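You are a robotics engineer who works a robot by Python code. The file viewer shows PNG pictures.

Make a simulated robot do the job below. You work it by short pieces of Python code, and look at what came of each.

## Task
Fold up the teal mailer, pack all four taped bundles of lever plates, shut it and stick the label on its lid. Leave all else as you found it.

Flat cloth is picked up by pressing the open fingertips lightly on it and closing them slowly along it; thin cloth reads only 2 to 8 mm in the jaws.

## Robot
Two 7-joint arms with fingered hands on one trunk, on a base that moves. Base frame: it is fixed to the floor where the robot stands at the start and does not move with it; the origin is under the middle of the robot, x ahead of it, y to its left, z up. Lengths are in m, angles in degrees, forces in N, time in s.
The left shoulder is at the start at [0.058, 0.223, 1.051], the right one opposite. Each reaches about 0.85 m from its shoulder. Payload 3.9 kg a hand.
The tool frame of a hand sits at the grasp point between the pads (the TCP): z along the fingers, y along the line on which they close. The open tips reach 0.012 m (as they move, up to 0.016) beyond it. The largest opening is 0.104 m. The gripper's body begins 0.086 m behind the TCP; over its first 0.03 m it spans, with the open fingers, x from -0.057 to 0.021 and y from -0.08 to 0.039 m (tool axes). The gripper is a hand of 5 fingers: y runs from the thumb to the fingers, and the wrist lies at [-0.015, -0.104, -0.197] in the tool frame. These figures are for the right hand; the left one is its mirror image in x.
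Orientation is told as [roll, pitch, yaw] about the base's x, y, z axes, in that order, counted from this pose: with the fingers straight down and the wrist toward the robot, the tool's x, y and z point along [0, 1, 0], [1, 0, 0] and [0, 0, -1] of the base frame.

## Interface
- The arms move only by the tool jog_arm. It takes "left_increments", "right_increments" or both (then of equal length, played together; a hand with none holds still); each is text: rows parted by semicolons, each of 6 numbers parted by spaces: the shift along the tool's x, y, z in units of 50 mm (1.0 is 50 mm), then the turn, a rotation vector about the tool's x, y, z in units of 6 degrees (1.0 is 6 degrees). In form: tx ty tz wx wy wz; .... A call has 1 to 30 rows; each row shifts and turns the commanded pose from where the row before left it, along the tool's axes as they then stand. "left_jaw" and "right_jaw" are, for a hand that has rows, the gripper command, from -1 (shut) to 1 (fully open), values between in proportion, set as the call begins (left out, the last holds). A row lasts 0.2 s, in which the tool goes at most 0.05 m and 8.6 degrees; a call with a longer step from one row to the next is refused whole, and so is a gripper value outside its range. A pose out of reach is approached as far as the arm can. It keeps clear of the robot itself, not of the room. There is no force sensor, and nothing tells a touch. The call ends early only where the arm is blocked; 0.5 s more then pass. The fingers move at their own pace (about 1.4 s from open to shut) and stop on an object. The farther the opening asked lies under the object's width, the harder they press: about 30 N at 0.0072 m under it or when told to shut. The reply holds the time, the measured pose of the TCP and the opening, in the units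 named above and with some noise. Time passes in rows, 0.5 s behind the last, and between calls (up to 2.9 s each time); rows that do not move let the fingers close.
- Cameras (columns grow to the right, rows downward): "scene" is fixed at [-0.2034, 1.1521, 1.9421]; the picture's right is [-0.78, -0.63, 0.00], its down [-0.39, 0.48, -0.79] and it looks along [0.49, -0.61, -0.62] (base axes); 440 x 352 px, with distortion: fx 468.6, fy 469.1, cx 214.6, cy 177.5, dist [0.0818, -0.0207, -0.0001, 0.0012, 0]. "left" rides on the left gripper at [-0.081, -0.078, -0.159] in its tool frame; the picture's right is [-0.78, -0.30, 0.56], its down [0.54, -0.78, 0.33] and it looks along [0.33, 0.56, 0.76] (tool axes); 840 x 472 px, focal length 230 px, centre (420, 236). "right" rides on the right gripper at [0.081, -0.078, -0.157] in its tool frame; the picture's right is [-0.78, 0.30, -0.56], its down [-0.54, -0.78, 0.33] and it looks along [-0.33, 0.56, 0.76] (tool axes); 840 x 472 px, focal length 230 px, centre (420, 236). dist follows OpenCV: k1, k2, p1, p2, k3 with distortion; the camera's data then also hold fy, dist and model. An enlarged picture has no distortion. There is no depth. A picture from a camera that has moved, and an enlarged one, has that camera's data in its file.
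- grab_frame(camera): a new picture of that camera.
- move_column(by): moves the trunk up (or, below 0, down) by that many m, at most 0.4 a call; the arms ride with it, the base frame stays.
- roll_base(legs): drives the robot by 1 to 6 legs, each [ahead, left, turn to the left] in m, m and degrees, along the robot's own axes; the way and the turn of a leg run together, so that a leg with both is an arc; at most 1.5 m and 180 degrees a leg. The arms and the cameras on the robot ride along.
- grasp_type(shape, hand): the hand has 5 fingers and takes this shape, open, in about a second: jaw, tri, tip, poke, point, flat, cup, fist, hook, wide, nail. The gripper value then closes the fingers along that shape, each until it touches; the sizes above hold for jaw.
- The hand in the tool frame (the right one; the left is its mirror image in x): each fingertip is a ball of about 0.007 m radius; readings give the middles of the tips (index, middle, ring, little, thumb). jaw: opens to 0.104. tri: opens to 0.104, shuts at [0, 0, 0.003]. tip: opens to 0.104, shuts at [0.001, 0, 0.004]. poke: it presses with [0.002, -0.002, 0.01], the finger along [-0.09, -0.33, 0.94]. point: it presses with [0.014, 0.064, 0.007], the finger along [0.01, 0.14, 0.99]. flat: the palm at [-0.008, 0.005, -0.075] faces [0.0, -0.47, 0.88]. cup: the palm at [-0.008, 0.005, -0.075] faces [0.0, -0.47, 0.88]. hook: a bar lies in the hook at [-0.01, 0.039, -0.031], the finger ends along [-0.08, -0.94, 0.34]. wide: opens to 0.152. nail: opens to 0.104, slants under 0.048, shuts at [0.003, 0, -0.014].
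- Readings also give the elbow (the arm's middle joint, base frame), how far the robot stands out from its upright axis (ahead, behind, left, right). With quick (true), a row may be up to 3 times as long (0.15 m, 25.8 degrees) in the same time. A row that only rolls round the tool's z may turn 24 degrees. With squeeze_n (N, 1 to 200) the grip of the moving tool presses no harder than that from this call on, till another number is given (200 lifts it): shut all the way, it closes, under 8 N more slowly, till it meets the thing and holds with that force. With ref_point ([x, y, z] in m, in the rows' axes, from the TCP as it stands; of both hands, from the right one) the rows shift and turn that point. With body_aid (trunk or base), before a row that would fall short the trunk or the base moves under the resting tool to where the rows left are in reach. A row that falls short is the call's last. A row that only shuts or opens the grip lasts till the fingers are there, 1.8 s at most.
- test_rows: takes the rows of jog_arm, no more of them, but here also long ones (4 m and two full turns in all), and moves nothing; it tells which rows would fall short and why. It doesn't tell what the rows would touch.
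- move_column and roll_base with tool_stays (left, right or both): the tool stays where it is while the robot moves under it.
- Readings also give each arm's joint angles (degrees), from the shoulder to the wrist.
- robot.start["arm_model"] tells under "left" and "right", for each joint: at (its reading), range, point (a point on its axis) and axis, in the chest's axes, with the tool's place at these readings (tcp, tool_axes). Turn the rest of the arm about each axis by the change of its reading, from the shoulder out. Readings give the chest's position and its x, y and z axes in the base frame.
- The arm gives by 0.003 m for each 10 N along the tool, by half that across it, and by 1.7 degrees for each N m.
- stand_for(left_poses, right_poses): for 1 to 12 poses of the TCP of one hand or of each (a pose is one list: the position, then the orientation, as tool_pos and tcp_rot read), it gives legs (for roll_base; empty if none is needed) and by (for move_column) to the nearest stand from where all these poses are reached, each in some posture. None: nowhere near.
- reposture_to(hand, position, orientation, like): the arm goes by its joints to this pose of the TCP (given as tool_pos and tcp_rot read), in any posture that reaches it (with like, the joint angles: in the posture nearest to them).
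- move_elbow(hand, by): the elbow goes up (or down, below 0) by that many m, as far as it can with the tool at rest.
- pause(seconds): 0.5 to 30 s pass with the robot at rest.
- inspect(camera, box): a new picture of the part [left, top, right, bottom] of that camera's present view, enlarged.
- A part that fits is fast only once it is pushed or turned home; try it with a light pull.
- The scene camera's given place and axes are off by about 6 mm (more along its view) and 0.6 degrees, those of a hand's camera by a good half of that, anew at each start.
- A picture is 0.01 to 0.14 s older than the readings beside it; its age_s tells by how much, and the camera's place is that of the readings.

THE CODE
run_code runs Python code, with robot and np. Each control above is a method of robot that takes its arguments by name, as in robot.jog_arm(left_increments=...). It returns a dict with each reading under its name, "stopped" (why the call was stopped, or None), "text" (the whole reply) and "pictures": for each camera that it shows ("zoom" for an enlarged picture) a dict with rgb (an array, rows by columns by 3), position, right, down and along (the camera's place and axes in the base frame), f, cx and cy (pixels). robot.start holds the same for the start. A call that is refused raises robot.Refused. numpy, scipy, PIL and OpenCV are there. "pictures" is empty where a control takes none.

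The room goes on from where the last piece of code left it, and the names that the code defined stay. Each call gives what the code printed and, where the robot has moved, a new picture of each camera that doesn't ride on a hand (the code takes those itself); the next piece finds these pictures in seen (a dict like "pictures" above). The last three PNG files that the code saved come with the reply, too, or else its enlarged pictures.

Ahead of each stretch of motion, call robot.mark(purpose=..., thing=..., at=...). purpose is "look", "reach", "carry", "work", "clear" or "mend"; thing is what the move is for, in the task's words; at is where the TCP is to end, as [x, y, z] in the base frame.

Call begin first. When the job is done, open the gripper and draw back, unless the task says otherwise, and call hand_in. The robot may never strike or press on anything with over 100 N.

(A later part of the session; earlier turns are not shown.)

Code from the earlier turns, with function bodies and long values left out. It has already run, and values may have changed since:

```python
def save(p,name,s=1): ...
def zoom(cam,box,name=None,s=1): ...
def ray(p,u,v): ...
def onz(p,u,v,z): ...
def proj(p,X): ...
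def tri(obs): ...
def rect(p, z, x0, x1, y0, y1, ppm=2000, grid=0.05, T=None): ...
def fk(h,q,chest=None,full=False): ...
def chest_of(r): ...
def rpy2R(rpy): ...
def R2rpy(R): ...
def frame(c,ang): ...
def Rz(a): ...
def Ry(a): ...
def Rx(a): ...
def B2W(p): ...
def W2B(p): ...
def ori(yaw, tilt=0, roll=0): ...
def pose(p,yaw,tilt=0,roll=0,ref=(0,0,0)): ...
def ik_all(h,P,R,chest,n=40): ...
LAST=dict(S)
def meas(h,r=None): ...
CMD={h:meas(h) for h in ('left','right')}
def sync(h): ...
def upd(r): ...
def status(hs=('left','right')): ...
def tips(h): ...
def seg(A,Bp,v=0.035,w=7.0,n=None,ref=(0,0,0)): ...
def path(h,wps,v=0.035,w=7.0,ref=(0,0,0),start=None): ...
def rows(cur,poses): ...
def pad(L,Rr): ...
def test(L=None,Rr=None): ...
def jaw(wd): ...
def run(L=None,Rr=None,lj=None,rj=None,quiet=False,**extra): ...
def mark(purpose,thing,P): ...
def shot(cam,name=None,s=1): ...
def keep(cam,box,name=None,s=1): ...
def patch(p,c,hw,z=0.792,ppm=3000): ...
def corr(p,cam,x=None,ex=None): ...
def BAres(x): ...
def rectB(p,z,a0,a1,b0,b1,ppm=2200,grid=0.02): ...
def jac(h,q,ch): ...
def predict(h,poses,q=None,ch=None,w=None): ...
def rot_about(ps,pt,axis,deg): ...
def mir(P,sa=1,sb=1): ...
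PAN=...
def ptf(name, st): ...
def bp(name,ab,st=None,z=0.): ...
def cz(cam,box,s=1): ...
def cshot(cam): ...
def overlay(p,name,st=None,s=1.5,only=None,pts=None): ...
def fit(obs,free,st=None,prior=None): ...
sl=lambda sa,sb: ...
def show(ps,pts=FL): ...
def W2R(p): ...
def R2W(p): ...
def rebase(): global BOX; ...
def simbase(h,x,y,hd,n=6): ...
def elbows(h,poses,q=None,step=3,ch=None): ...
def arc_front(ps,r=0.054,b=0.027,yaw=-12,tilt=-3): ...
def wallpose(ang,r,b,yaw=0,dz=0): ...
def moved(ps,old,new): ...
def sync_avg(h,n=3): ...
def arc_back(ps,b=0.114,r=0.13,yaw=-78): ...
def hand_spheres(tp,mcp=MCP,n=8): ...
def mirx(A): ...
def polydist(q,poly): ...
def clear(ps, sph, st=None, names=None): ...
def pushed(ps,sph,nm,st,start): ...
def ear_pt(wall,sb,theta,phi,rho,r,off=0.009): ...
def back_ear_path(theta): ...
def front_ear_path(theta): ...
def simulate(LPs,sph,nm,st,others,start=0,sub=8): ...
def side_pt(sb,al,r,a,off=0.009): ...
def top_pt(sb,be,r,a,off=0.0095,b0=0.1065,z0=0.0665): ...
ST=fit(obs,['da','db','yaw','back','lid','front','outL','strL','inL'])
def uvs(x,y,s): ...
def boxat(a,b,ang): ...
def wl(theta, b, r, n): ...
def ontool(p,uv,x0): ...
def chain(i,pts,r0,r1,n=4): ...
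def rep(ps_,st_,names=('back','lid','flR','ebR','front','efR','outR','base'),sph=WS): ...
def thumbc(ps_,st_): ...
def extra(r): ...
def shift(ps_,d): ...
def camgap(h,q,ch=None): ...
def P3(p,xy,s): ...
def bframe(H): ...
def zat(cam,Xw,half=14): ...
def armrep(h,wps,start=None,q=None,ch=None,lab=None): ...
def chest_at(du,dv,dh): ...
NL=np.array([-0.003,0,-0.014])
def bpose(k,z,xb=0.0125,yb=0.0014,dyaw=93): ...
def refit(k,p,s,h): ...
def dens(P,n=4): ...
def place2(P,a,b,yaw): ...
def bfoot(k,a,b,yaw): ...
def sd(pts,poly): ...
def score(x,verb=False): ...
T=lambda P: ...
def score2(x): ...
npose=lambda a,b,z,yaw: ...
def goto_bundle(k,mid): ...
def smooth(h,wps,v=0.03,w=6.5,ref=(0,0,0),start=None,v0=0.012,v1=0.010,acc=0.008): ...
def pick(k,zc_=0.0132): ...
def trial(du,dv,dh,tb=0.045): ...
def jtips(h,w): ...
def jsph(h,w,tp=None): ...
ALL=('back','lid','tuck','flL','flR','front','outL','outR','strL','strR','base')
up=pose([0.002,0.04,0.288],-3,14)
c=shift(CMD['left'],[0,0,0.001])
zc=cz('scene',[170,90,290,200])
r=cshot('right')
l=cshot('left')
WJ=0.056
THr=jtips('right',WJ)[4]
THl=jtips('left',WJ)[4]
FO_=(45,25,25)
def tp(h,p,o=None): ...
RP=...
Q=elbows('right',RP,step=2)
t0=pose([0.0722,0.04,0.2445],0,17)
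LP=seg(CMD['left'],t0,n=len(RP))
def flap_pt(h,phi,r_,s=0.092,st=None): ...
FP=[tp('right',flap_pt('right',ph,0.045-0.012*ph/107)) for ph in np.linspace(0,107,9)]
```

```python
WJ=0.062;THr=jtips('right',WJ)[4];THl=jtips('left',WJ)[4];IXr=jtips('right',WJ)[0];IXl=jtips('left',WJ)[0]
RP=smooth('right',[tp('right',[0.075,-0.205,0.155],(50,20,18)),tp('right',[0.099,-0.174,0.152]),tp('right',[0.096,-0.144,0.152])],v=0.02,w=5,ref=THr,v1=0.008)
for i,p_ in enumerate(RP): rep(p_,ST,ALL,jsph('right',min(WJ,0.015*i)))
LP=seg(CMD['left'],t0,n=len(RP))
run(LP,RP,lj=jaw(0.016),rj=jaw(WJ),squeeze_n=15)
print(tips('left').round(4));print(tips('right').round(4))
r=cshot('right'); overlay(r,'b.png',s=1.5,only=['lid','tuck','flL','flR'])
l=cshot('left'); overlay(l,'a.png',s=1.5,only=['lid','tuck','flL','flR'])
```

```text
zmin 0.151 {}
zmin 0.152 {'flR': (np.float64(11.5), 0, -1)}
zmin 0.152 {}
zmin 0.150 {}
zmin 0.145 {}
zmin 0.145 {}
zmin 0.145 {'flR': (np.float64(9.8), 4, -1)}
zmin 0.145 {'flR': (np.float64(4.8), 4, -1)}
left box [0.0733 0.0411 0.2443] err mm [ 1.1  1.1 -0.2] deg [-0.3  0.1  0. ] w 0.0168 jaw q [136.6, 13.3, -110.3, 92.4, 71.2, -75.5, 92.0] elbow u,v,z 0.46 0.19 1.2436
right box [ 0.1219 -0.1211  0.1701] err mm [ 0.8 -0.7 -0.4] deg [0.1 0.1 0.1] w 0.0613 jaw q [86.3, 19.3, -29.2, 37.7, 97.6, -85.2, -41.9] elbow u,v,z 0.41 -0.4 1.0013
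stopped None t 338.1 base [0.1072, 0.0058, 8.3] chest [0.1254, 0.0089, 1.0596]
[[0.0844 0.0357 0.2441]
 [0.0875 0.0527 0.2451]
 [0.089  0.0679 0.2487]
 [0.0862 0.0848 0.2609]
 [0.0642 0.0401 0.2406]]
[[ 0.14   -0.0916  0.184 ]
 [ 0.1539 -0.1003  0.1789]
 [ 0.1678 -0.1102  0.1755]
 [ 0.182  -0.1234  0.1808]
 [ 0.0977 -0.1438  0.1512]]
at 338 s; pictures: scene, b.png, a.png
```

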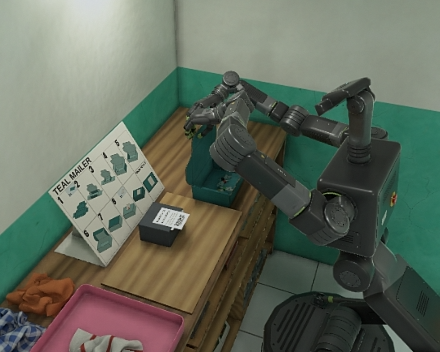

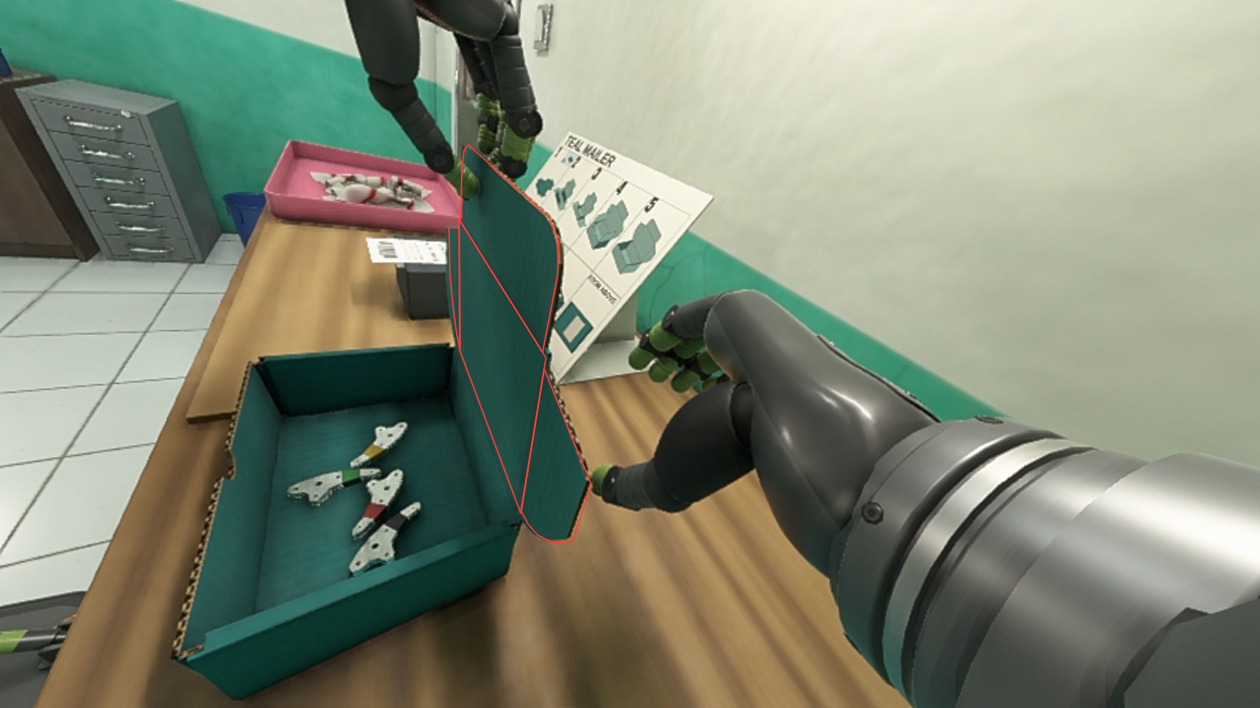

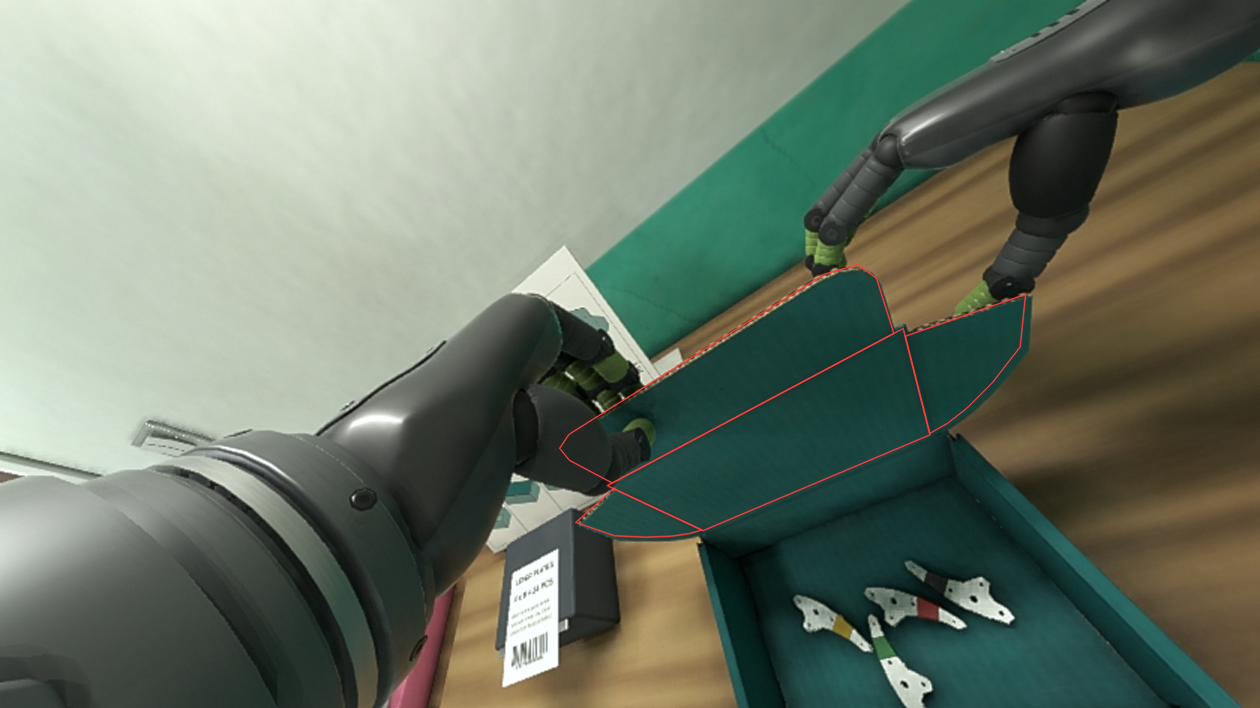

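```python
PR=np.array([0,0,0.003]);C_=np.array([0.0722,0.04,0.2013]);rT=0.0415
def tk(phi,tilt,dc=(0,0,0),r_=None): 
    r_=r_ or rT;f=np.radians(phi);return pose(C_+dc+r_*np.array([-np.sin(f),0,np.cos(f)]),0,tilt,0,PR)
mark('work','tuck flap of the teal mailer (fold it in)',tk(95,58)[0])
run([CMD['left']],None,lj=-1,squeeze_n=15);print(tips('left').round(4))
LP=[tk(ph,tl) for ph,tl in[(2,23),(5,30),(9,37),(14,43),(21,48)]]
if test(LP):
    run(LP);print(tips('left').round(4))
r=cshot('right'); overlay(r,'b.png',dict(ST,tuck=21),s=1.5,only=['lid','tuck','flL','flR','front','outL'])
l=cshot('left'); overlay(l,'a.png',dict(ST,tuck=21),s=1.5,only=['lid','tuck','flL','flR'])
```

```text
left box [0.0733 0.041  0.2445] err mm [1.1 1.  0. ] deg [-0.2  0.3 -0.2] w 0.0018 jaw q [136.6, 13.4, -110.2, 92.3, 71.2, -75.4, 91.7] elbow u,v,z 0.46 0.19 1.2436
stopped None t 339.7 base [0.1072, 0.0058, 8.3] chest [0.1254, 0.009, 1.0596]
[[0.0774 0.0357 0.2425]
 [0.0788 0.0522 0.2427]
 [0.0761 0.0677 0.2452]
 [0.0741 0.0843 0.2572]
 [0.0648 0.0412 0.239 ]]
TEST: every row is in reach
left box [0.0567 0.0407 0.2428] err mm [1.6 0.7 0.7] deg [-0.1  0.5 -0.2] w 0.0017 jaw q [136.1, 8.9, -118.8, 111.4, 37.4, -91.1, 120.4] elbow u,v,z 0.46 0.17 1.2437
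stopped None t 342.0 base [0.1072, 0.0058, 8.3] chest [0.1248, 0.0103, 1.0611]
[[0.0628 0.0357 0.2425]
 [0.0623 0.052  0.244 ]
 [0.0601 0.0685 0.2453]
 [0.0522 0.0839 0.2555]
 [0.0522 0.0409 0.2338]]
at 342 s; pictures: scene, b.png, a.png
```

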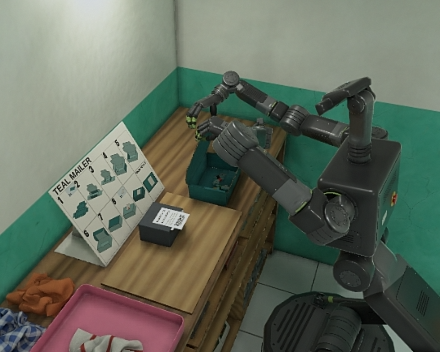

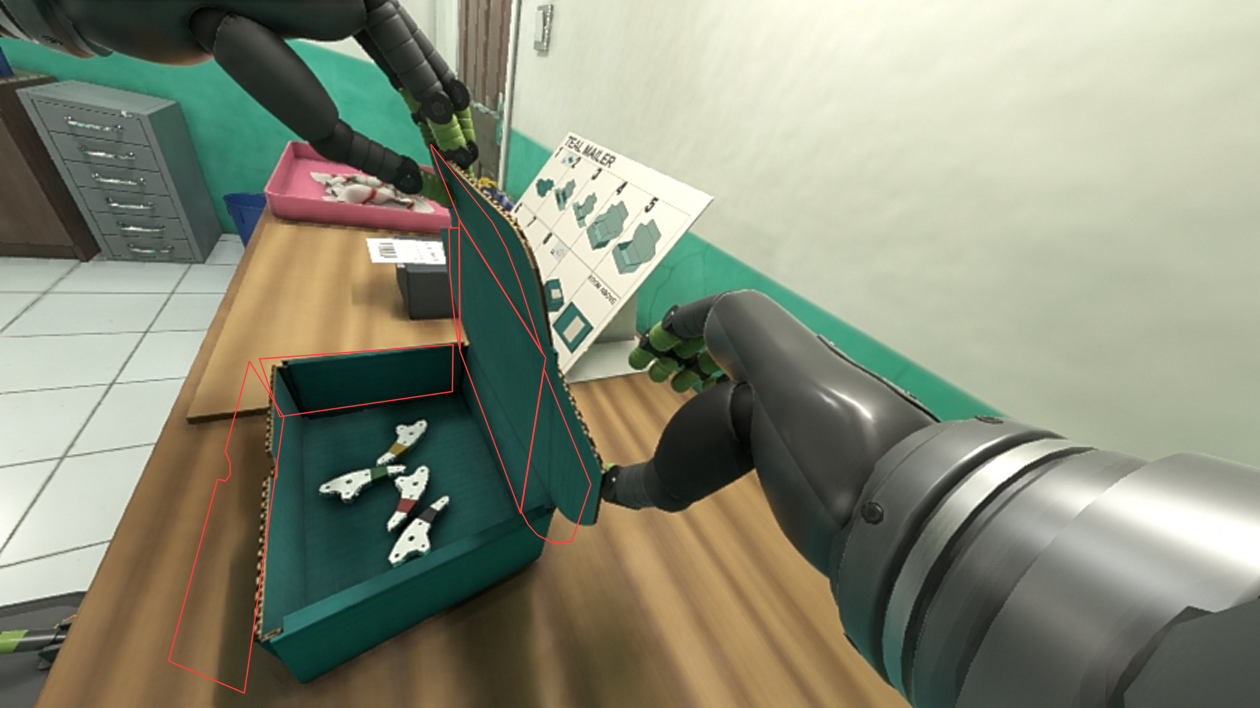

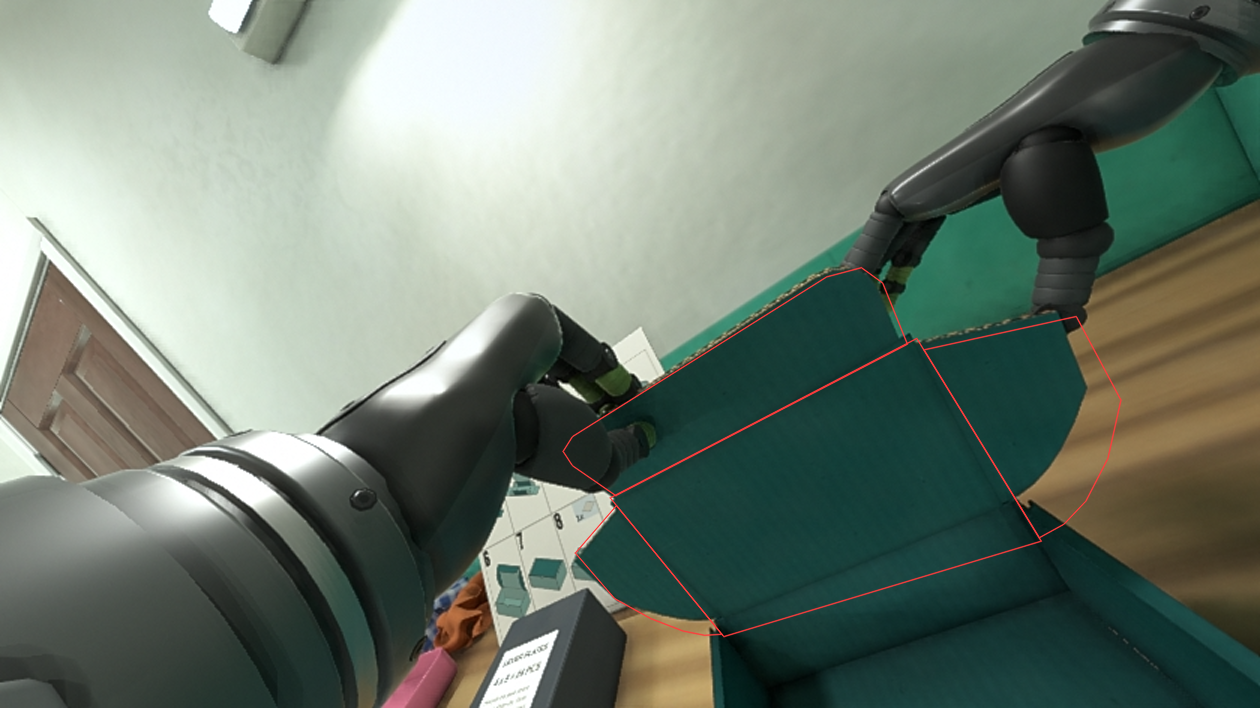

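```python
zr=cz('right',[130,80,450,470]);save(zr,'a.png',2.0)
zc=cz('scene',[170,110,260,215]);save(zc,'b.png',2.3)
save(l,'c.png',1.5)
```

```text
at 342 s; pictures: a.png, b.png, c.png
```

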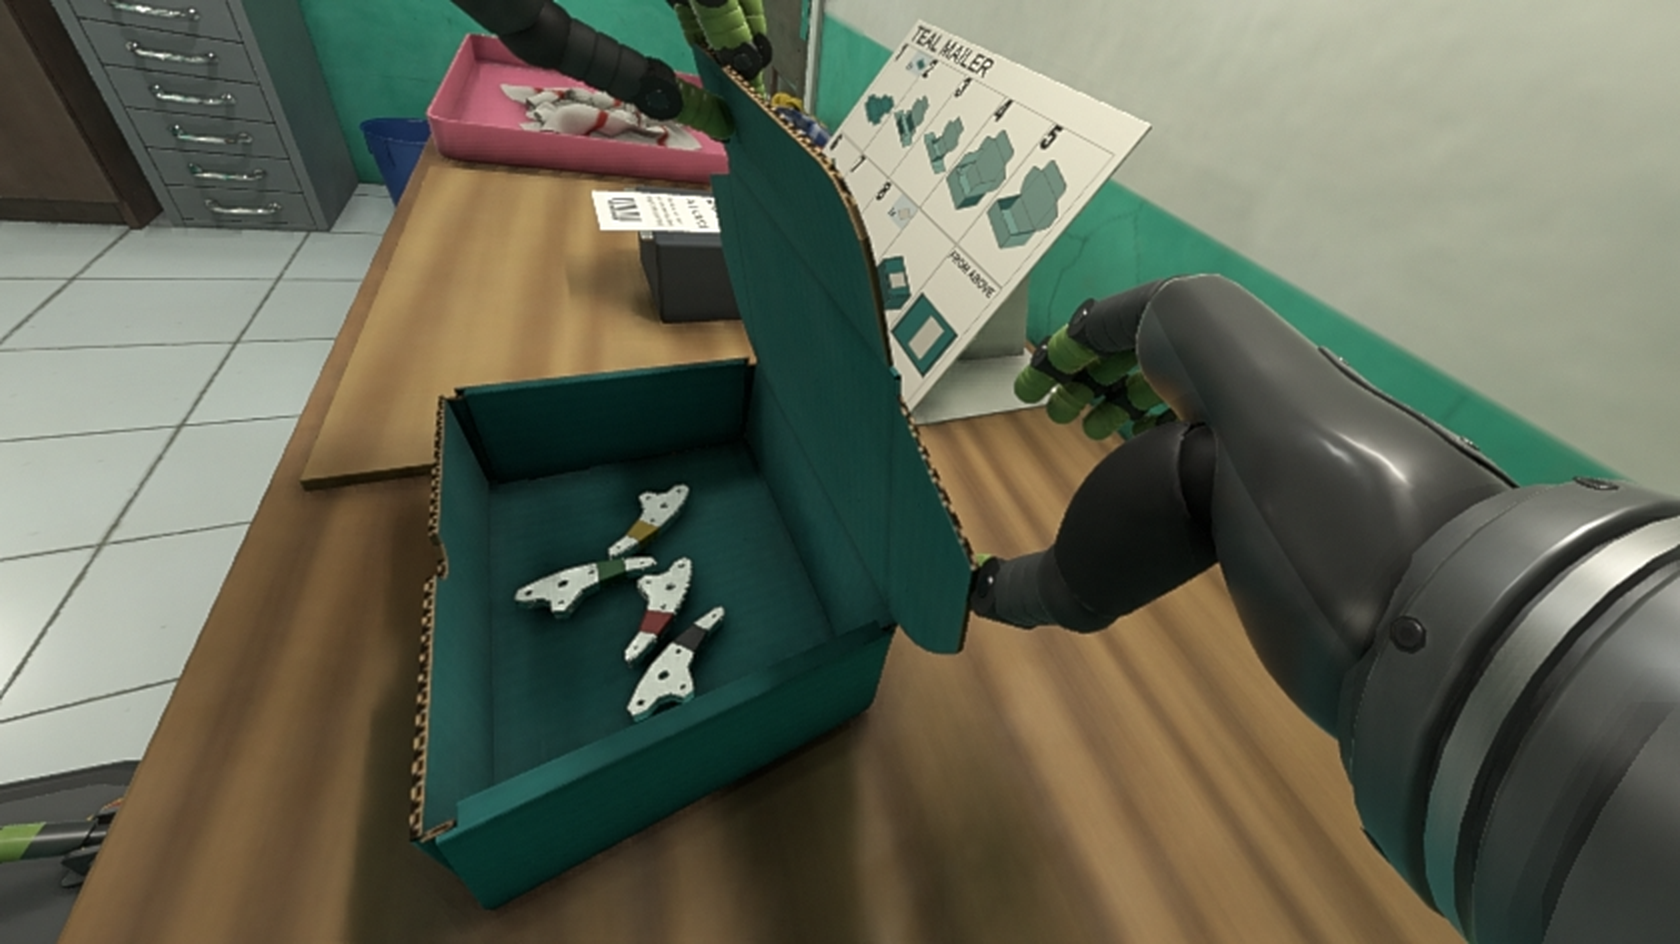

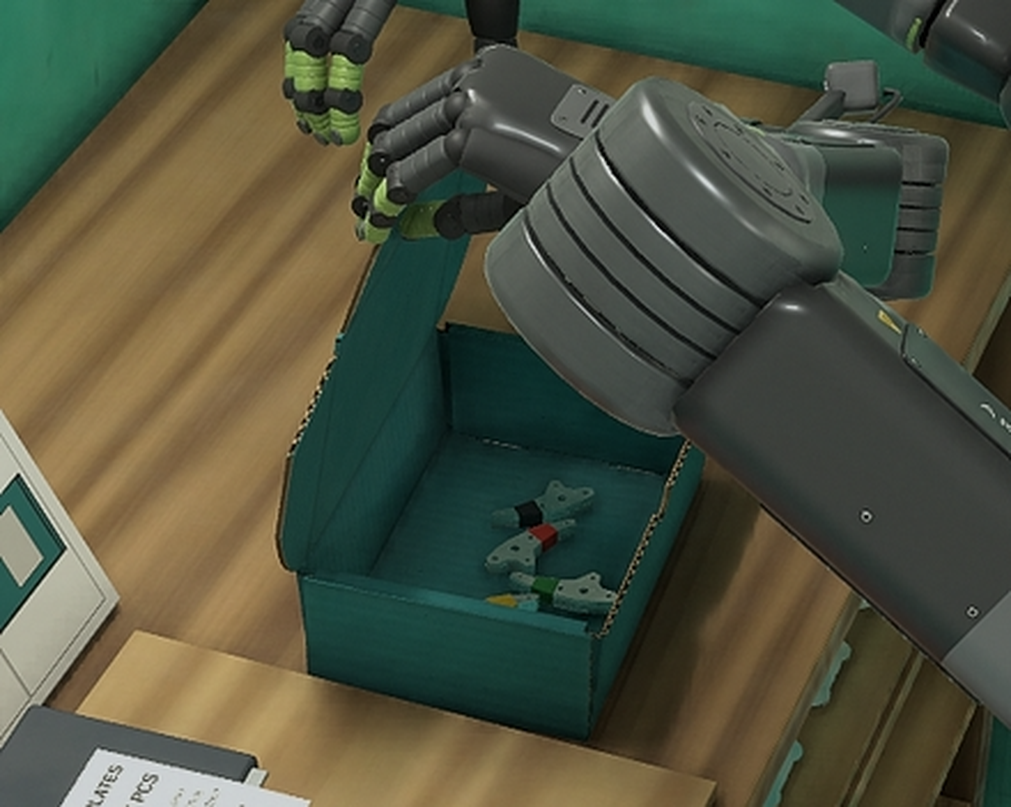

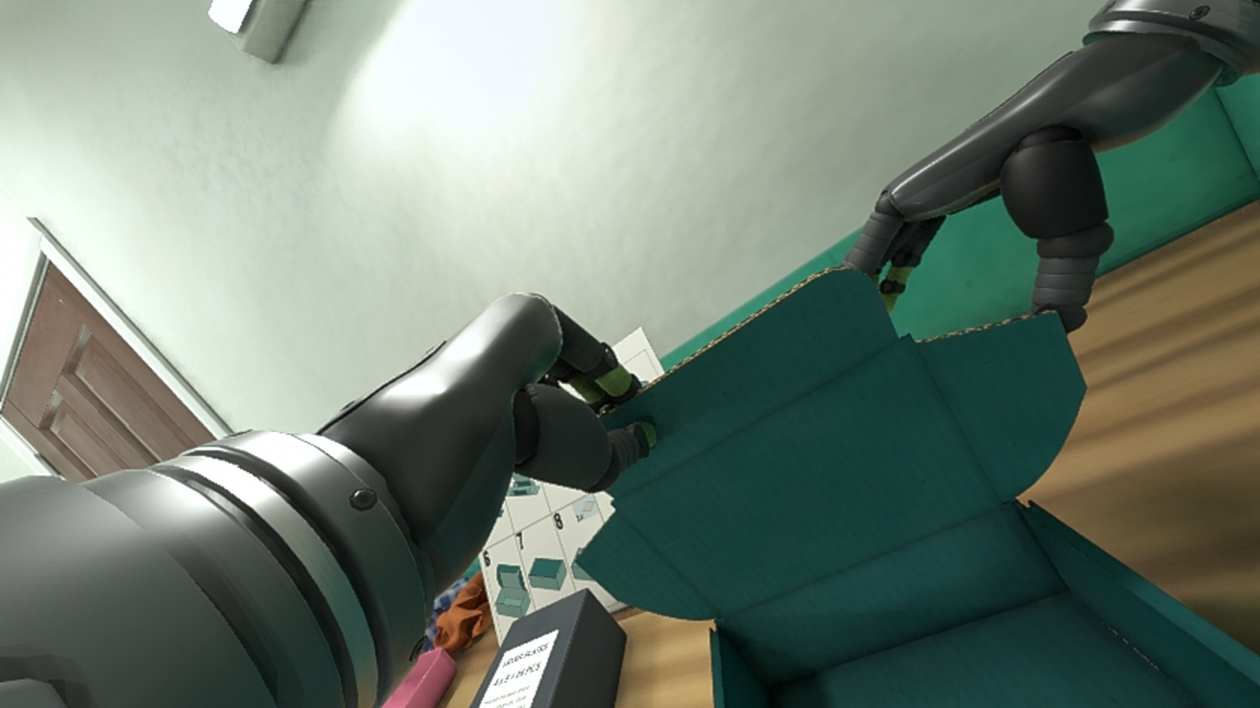

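```python
print(PAN['front'])
O=lambda p,s,n,ab,xy:(p,n,ab,uvs(*xy,s))
obs=[O(zr,2,'front',(-0.1345,-0.1055),(412,838)),O(zr,2,'front',(-0.1345,0.1055),(443,398)),O(zr,2,'base',(-0.0695,-0.1085),(490,908)),O(zr,2,'base',(0.0695,-0.1085),(870,708)),O(zr,2,'back',(0.1345,0.1055),(752,362)),
O(zr,2,'flR',(0.243,-0.1535),(970,556)),O(zr,2,'flR',(0.195,-0.1535),(962,648)),O(zr,2,'lid',(0.27,-0.0975),(897,373)),O(zr,2,'flL',(0.243,0.1535),(712,176)),O(zr,2,'tuck',(0.3295,-0.075),(835,170)),
O(l,1.5,'lid',(0.27,-0.0975),(911,336)),O(l,1.5,'flR',(0.243,-0.1535),(1057,313)),O(l,1.5,'flR',(0.195,-0.1535),(1086,386)),O(l,1.5,'flL',(0.243,0.1535),(574,556)),O(l,1.5,'lid',(0.27,0.0975),(610,500)),O(l,1.5,'back',(0.1345,-0.1055),(1028,503)),O(l,1.5,'tuck',(0.3295,-0.075),(828,271)),
O(zc,2.3,'front',(-0.1345,0.1055),(598,636)),O(zc,2.3,'flL',(0.243,0.1535),(291,457)),O(zc,2.3,'lid',(0.27,0.0975),(338,337)),O(zc,2.3,'back',(0.1345,0.1055),(297,572))]
S1=fit(obs,['da','db','dz','yaw','pitch','roll','back','lid','tuck','flL','flR'],dict(ST,tuck=12))
overlay(zr,'a.png',S1,s=1.7,only=['lid','tuck','flL','flR','front','back','outL','outR','base']);overlay(l,'b.png',S1,s=1.5,only=['lid','tuck','flL','flR','front','back','outL','outR','base'])
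```

```text
('base', ((-0.0695, 0), (0, 1, 0)), [(-0.0695, 0.1055), (-0.1355, 0.1055), (-0.1355, 0.011), (-0.128, 0.007), (-0.125, 0), (-0.128, -0.007), (-0.1355, -0.011), (-0.1355, -0.1055), (-0.0695, -0.1055)])
{'da': 0.0205, 'db': -0.0036, 'dz': 0.0008, 'yaw': 2.8, 'pitch': 0.0, 'roll': -0.1, 'back': 88.1, 'lid': 9.3, 'tuck': 11.5, 'flL': 0.4, 'flR': -0.4} res mm [1.8 1.7 0.6 0.7 2.  6.6 3.8 2.6 1.8 2.3 0.8 0.9 0.7 2.6 1.  3.2 3.  0.3 1.2 1.1 2.1]
at 342 s; pictures: a.png, b.png
```

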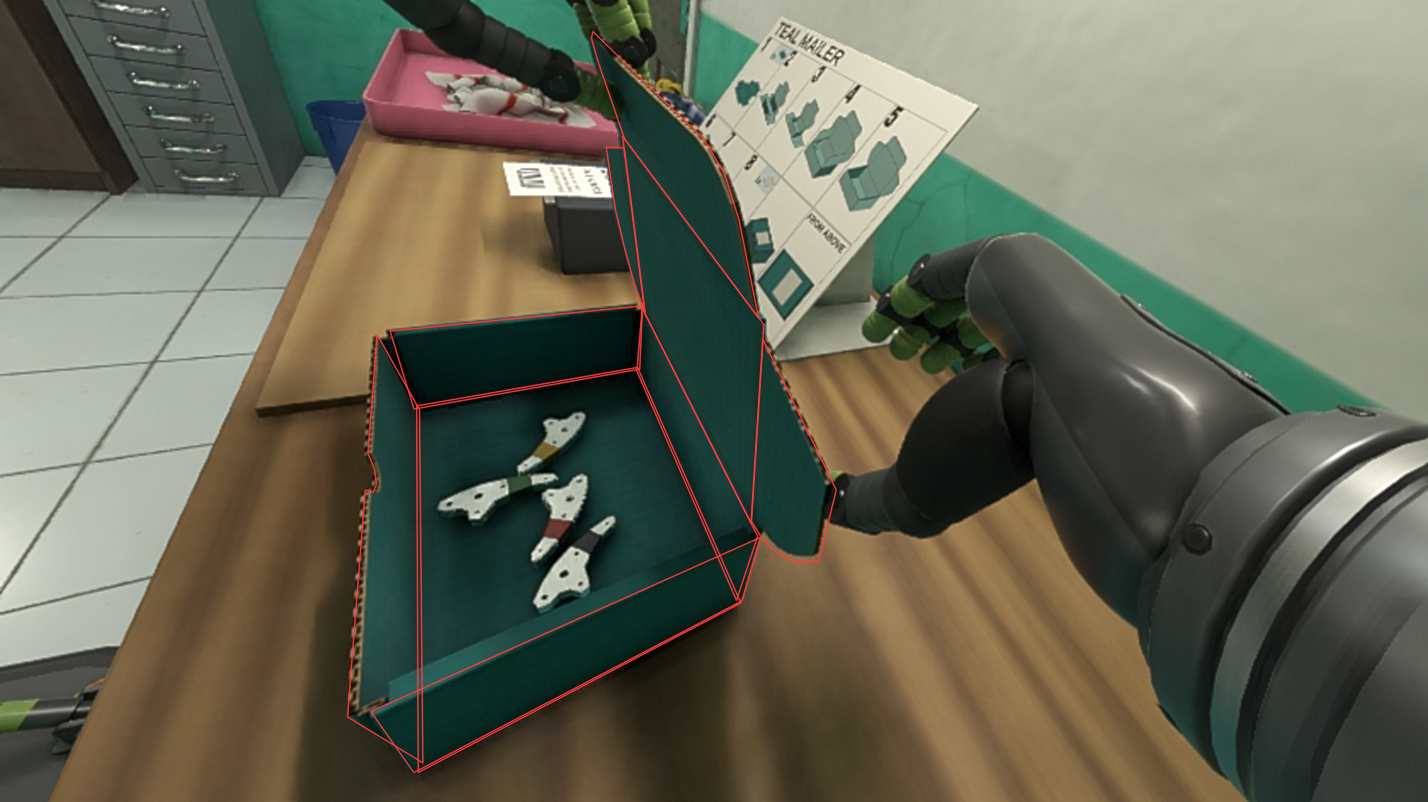

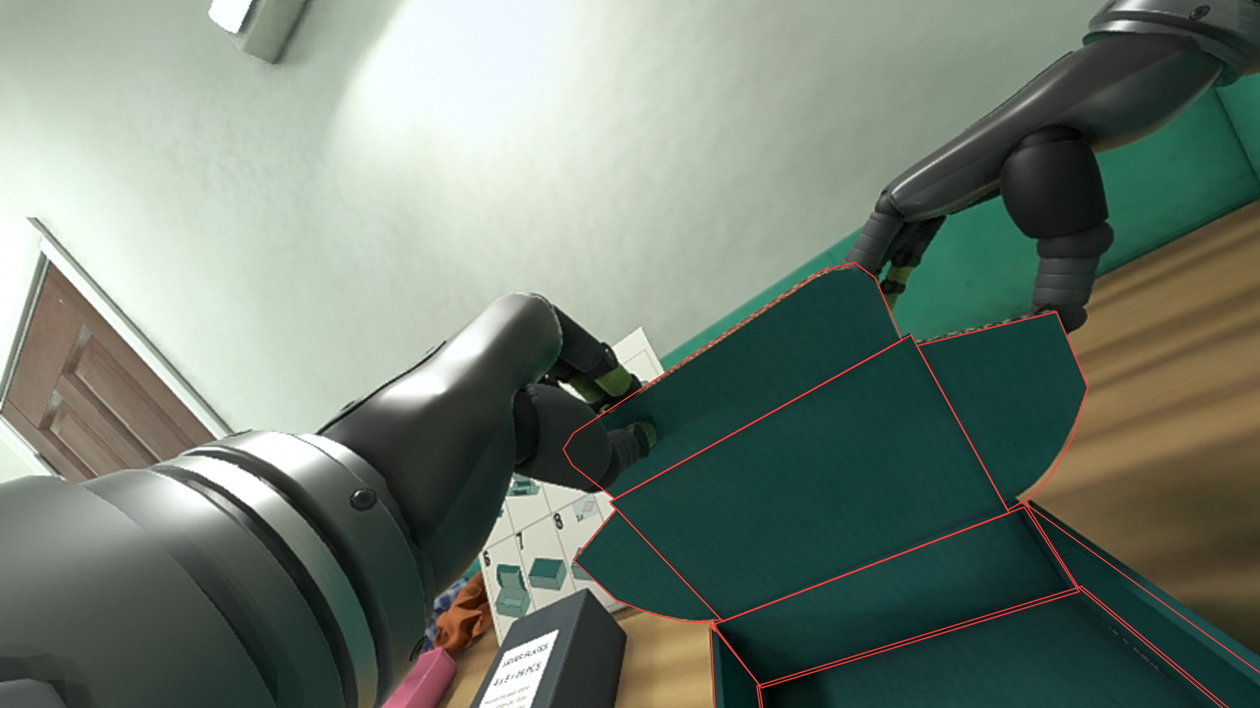

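```python
ST.update(S1);ST.update(dz=0,pitch=0,roll=0);rebase()
Pn=W2B(CMD['left'][0]+CMD['left'][1]@PR);C_=bp('lid',(0.27,Pn[1]));print(Pn,C_,W2B(meas('left')[0]+meas('left')[1]@PR))
rT=np.linalg.norm((Pn-C_)[[0,2]]);ph0=np.degrees(np.arctan2(C_[0]-Pn[0],Pn[2]-C_[2]));print(rT,ph0)
def tk(phi,tilt,yaw=0,dc=(0,0,0),r_=None): 
    r_=r_ or rT;f=np.radians(phi);return pose(C_+dc+r_*np.array([-np.sin(f),0,np.cos(f)]),yaw,tilt,0,PR)
LP=[tk(ph,tl,yw,r_=rT-0.001) for ph,tl,yw in[(28,48,-2.4),(35,48,-2),(43,48,-1.5),(52,49,-1),(60,50,-1)]]
if test(LP):
    run(LP);print(tips('left').round(4))
S=dict(ST,tuck=53)
r=cshot('right'); overlay(r,'b.png',S,s=1.5,only=['lid','tuck','flL','flR','front','outL'])
l=cshot('left'); overlay(l,'a.png',S,s=1.5,only=['lid','tuck','flL','flR','back'])
```

```text
box in room [0.0104 0.1645 0.    ] 3.3
[0.039  0.0417 0.24  ] [0.0528 0.0417 0.2004] [0.0406 0.0423 0.2408]
0.04198486021288008 19.249370583317408
TEST: every row is in reach
left box [0.0139 0.0404 0.233 ] err mm [-1.1 -1.3 10.2] deg [ 0.3 -0.3  0.2] w 0.0017 jaw q [134.6, 5.4, -118.8, 113.8, 36.9, -99.0, 124.2] elbow u,v,z 0.47 0.15 1.2365
stopped None t 343.4 base [0.1072, 0.0058, 8.3] chest [0.1235, 0.0075, 1.0625]
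[[0.0199 0.0353 0.233 ]
 [0.0196 0.0516 0.2346]
 [0.0175 0.0681 0.2359]
 [0.0093 0.0835 0.2458]
 [0.0093 0.0414 0.2248]]
at 343 s; pictures: scene, b.png, a.png
```

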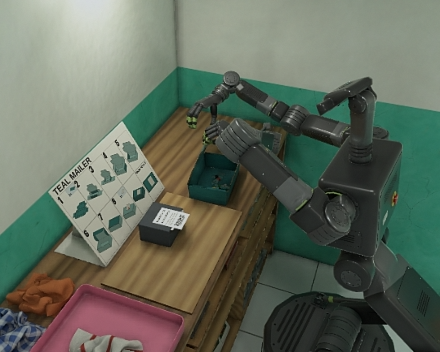

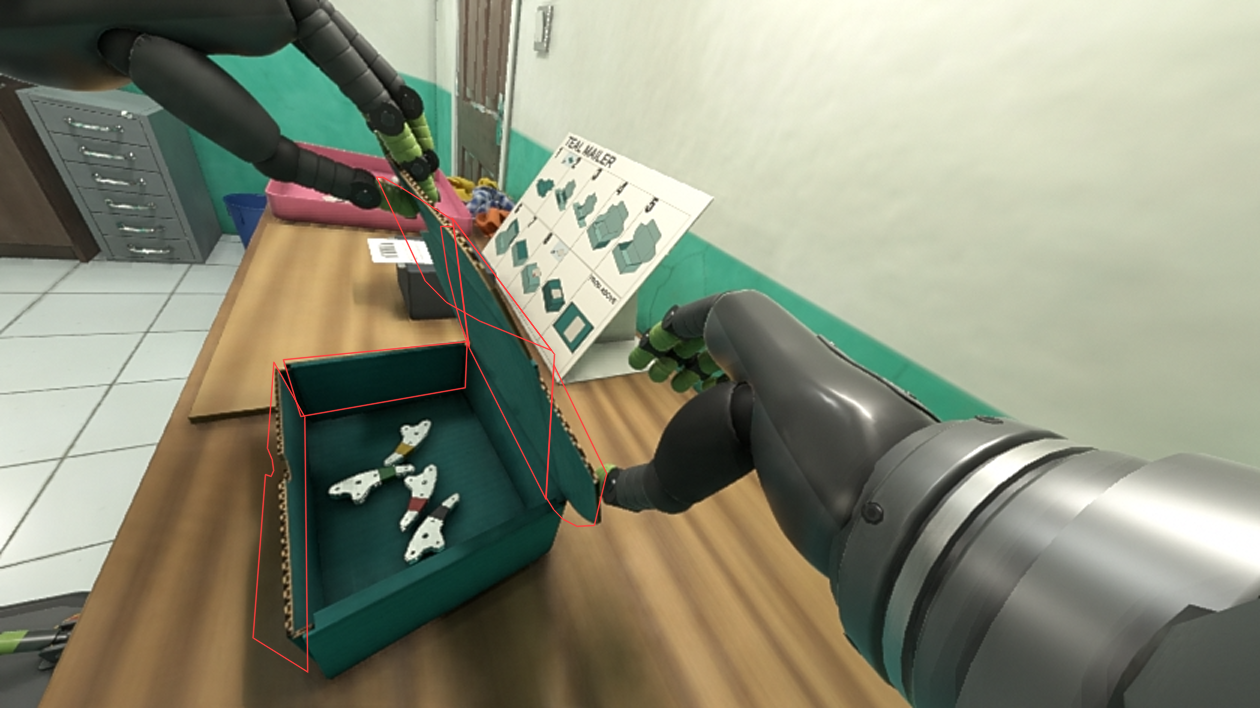

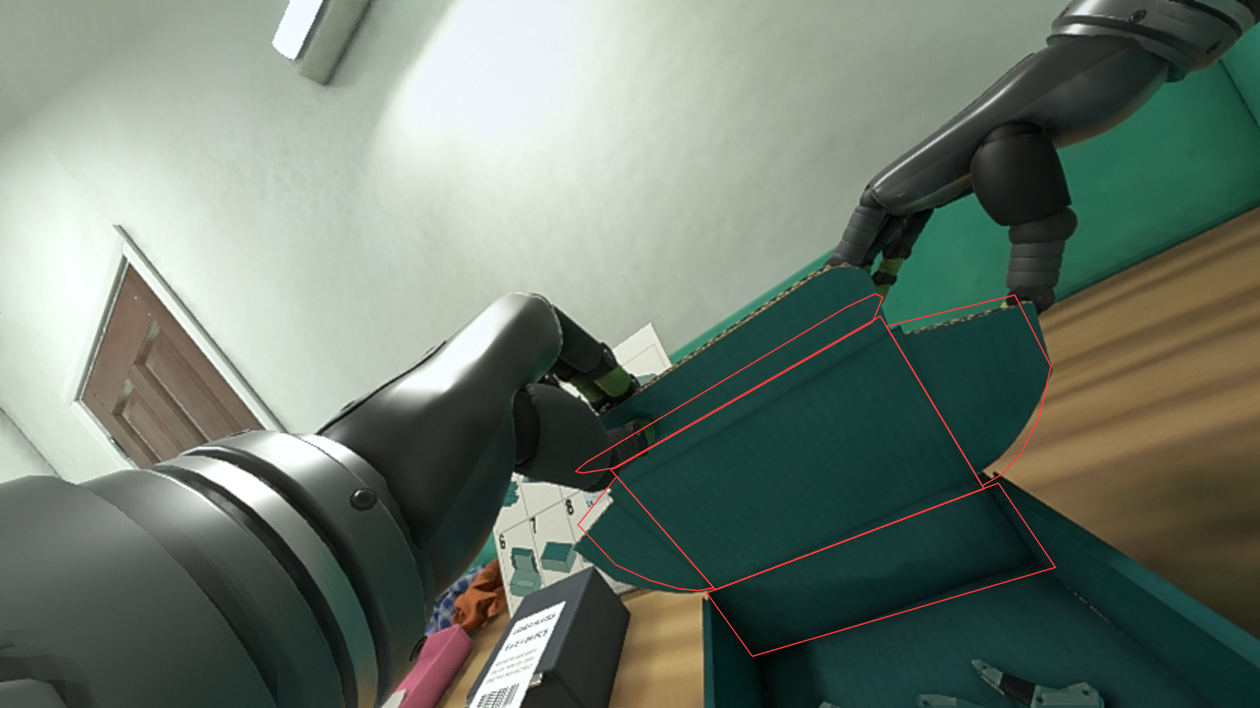

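```python
print(LAST['text'][:200],LAST['stopped'])
zr=cz('right',[130,80,450,470]);save(zr,'a.png',2.0)
zc=cz('scene',[170,110,260,215]);save(zc,'b.png',2.3)
zt=cz('right',[230,70,380,250]);save(zt,'c.png',1.5)
```

```text
time_s: 343.4
left_tool_pos: [0.6597, 0.0933, 1.033]
left_tcp_rot: [0.5, -50.3, 19.8]
left_gripper_width: 0.0017
left_shape: jaw
left_fingertips: [[-0.005, 0.0039, 0.0047], [0.0113, 0.0047, 0.0033], [ None
at 343 s; pictures: a.png, b.png, c.png
```

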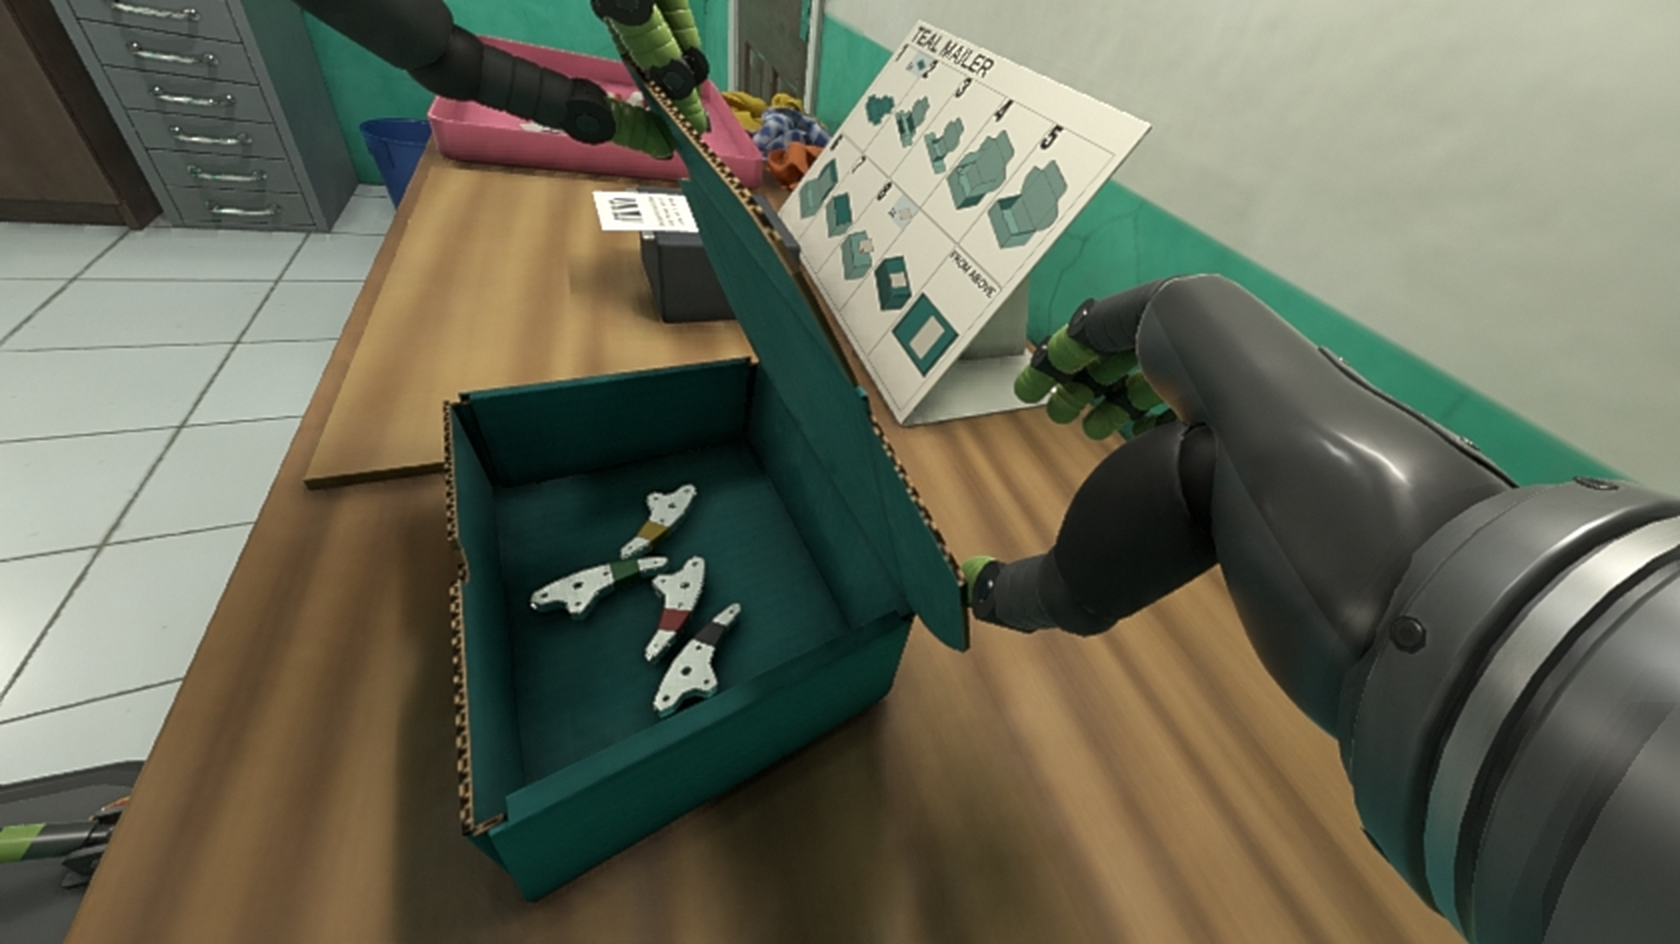

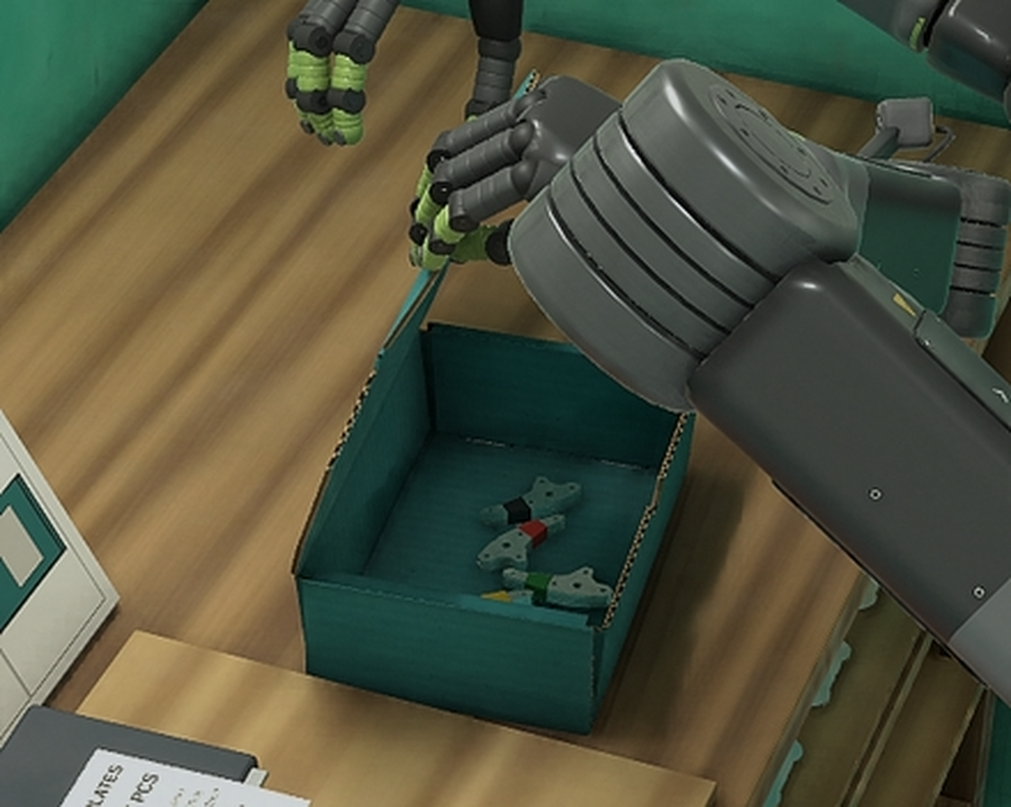

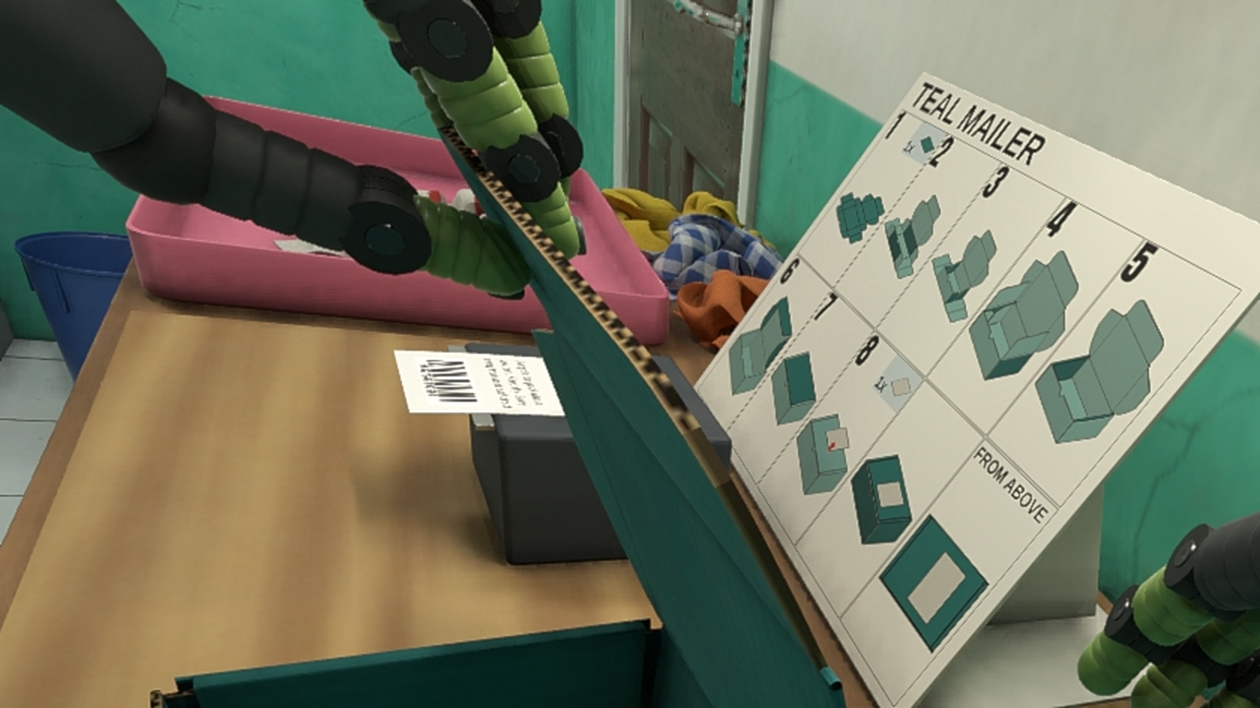

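```python
obs=[O(zr,2,'front',(-0.1355,-0.1055),(464,832)),O(zr,2,'front',(-0.1355,0.1055),(447,403)),O(zr,2,'base',(-0.0695,-0.1085),(530,900)),O(zr,2,'base',(0.0695,-0.1085),(890,693)),O(zr,2,'back',(0.1345,0.1055),(754,362)),
O(zr,2,'flR',(0.243,-0.1535),(962,586)),O(zr,2,'flR',(0.195,-0.1535),(966,648)),O(zr,2,'lid',(0.27,-0.0975),(863,392)),O(zr,2,'flL',(0.243,0.1535),(681,181)),O(zr,2,'tuck',(0.3295,-0.075),(755,210)),O(zt,1.5,'tuck',(0.3295,0.075),(443,131)),
O(l,1.5,'lid',(0.27,-0.0975),(897,325)),O(l,1.5,'flR',(0.243,-0.1535),(1033,301)),O(l,1.5,'flR',(0.195,-0.1535),(1052,368)),O(l,1.5,'flL',(0.243,0.1535),(574,545)),O(l,1.5,'lid',(0.27,0.0975),(608,490)),O(l,1.5,'back',(0.1345,-0.1055),(993,474)),O(l,1.5,'tuck',(0.3295,-0.075),(830,265)),
O(zc,2.3,'front',(-0.1355,0.1055),(606,628)),O(zc,2.3,'flL',(0.243,0.1535),(330,475)),O(zc,2.3,'lid',(0.27,0.0975),(381,354)),O(zc,2.3,'back',(0.1345,0.1055),(294,573)),O(zc,2.3,'tuck',(0.3295,-0.075),(534,73))]
S1=fit(obs,['da','db','dz','yaw','pitch','roll','back','lid','tuck','flL','flR'],dict(ST,tuck=12))
overlay(zr,'a.png',S1,s=1.7,only=['lid','tuck','flL','flR','front','back','outL','outR','base'])
print(bp('lid',[(0.1345,0.04),(0.27,0.04)],S1),bp('tuck',[(0.3295,0.04)],S1))
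```

```text
{'da': 0.0063, 'db': -0.004, 'dz': -0.0016, 'yaw': 2.6, 'pitch': -0.1, 'roll': -0.1, 'back': 88.2, 'lid': 18.1, 'tuck': 11.7, 'flL': 1.0, 'flR': 0.8} res mm [1.9 1.  1.8 1.9 0.9 1.7 3.6 2.8 2.1 3.7 3.3 0.6 1.4 0.7 1.3 1.8 4.1 4.5 2.8 1.9 2.  2.7 0.7]
[[0.0748 0.0393 0.0641]
 [0.0371 0.0379 0.1942]] [[0.0093 0.0367 0.2466]]
at 343 s; pictures: a.png
```

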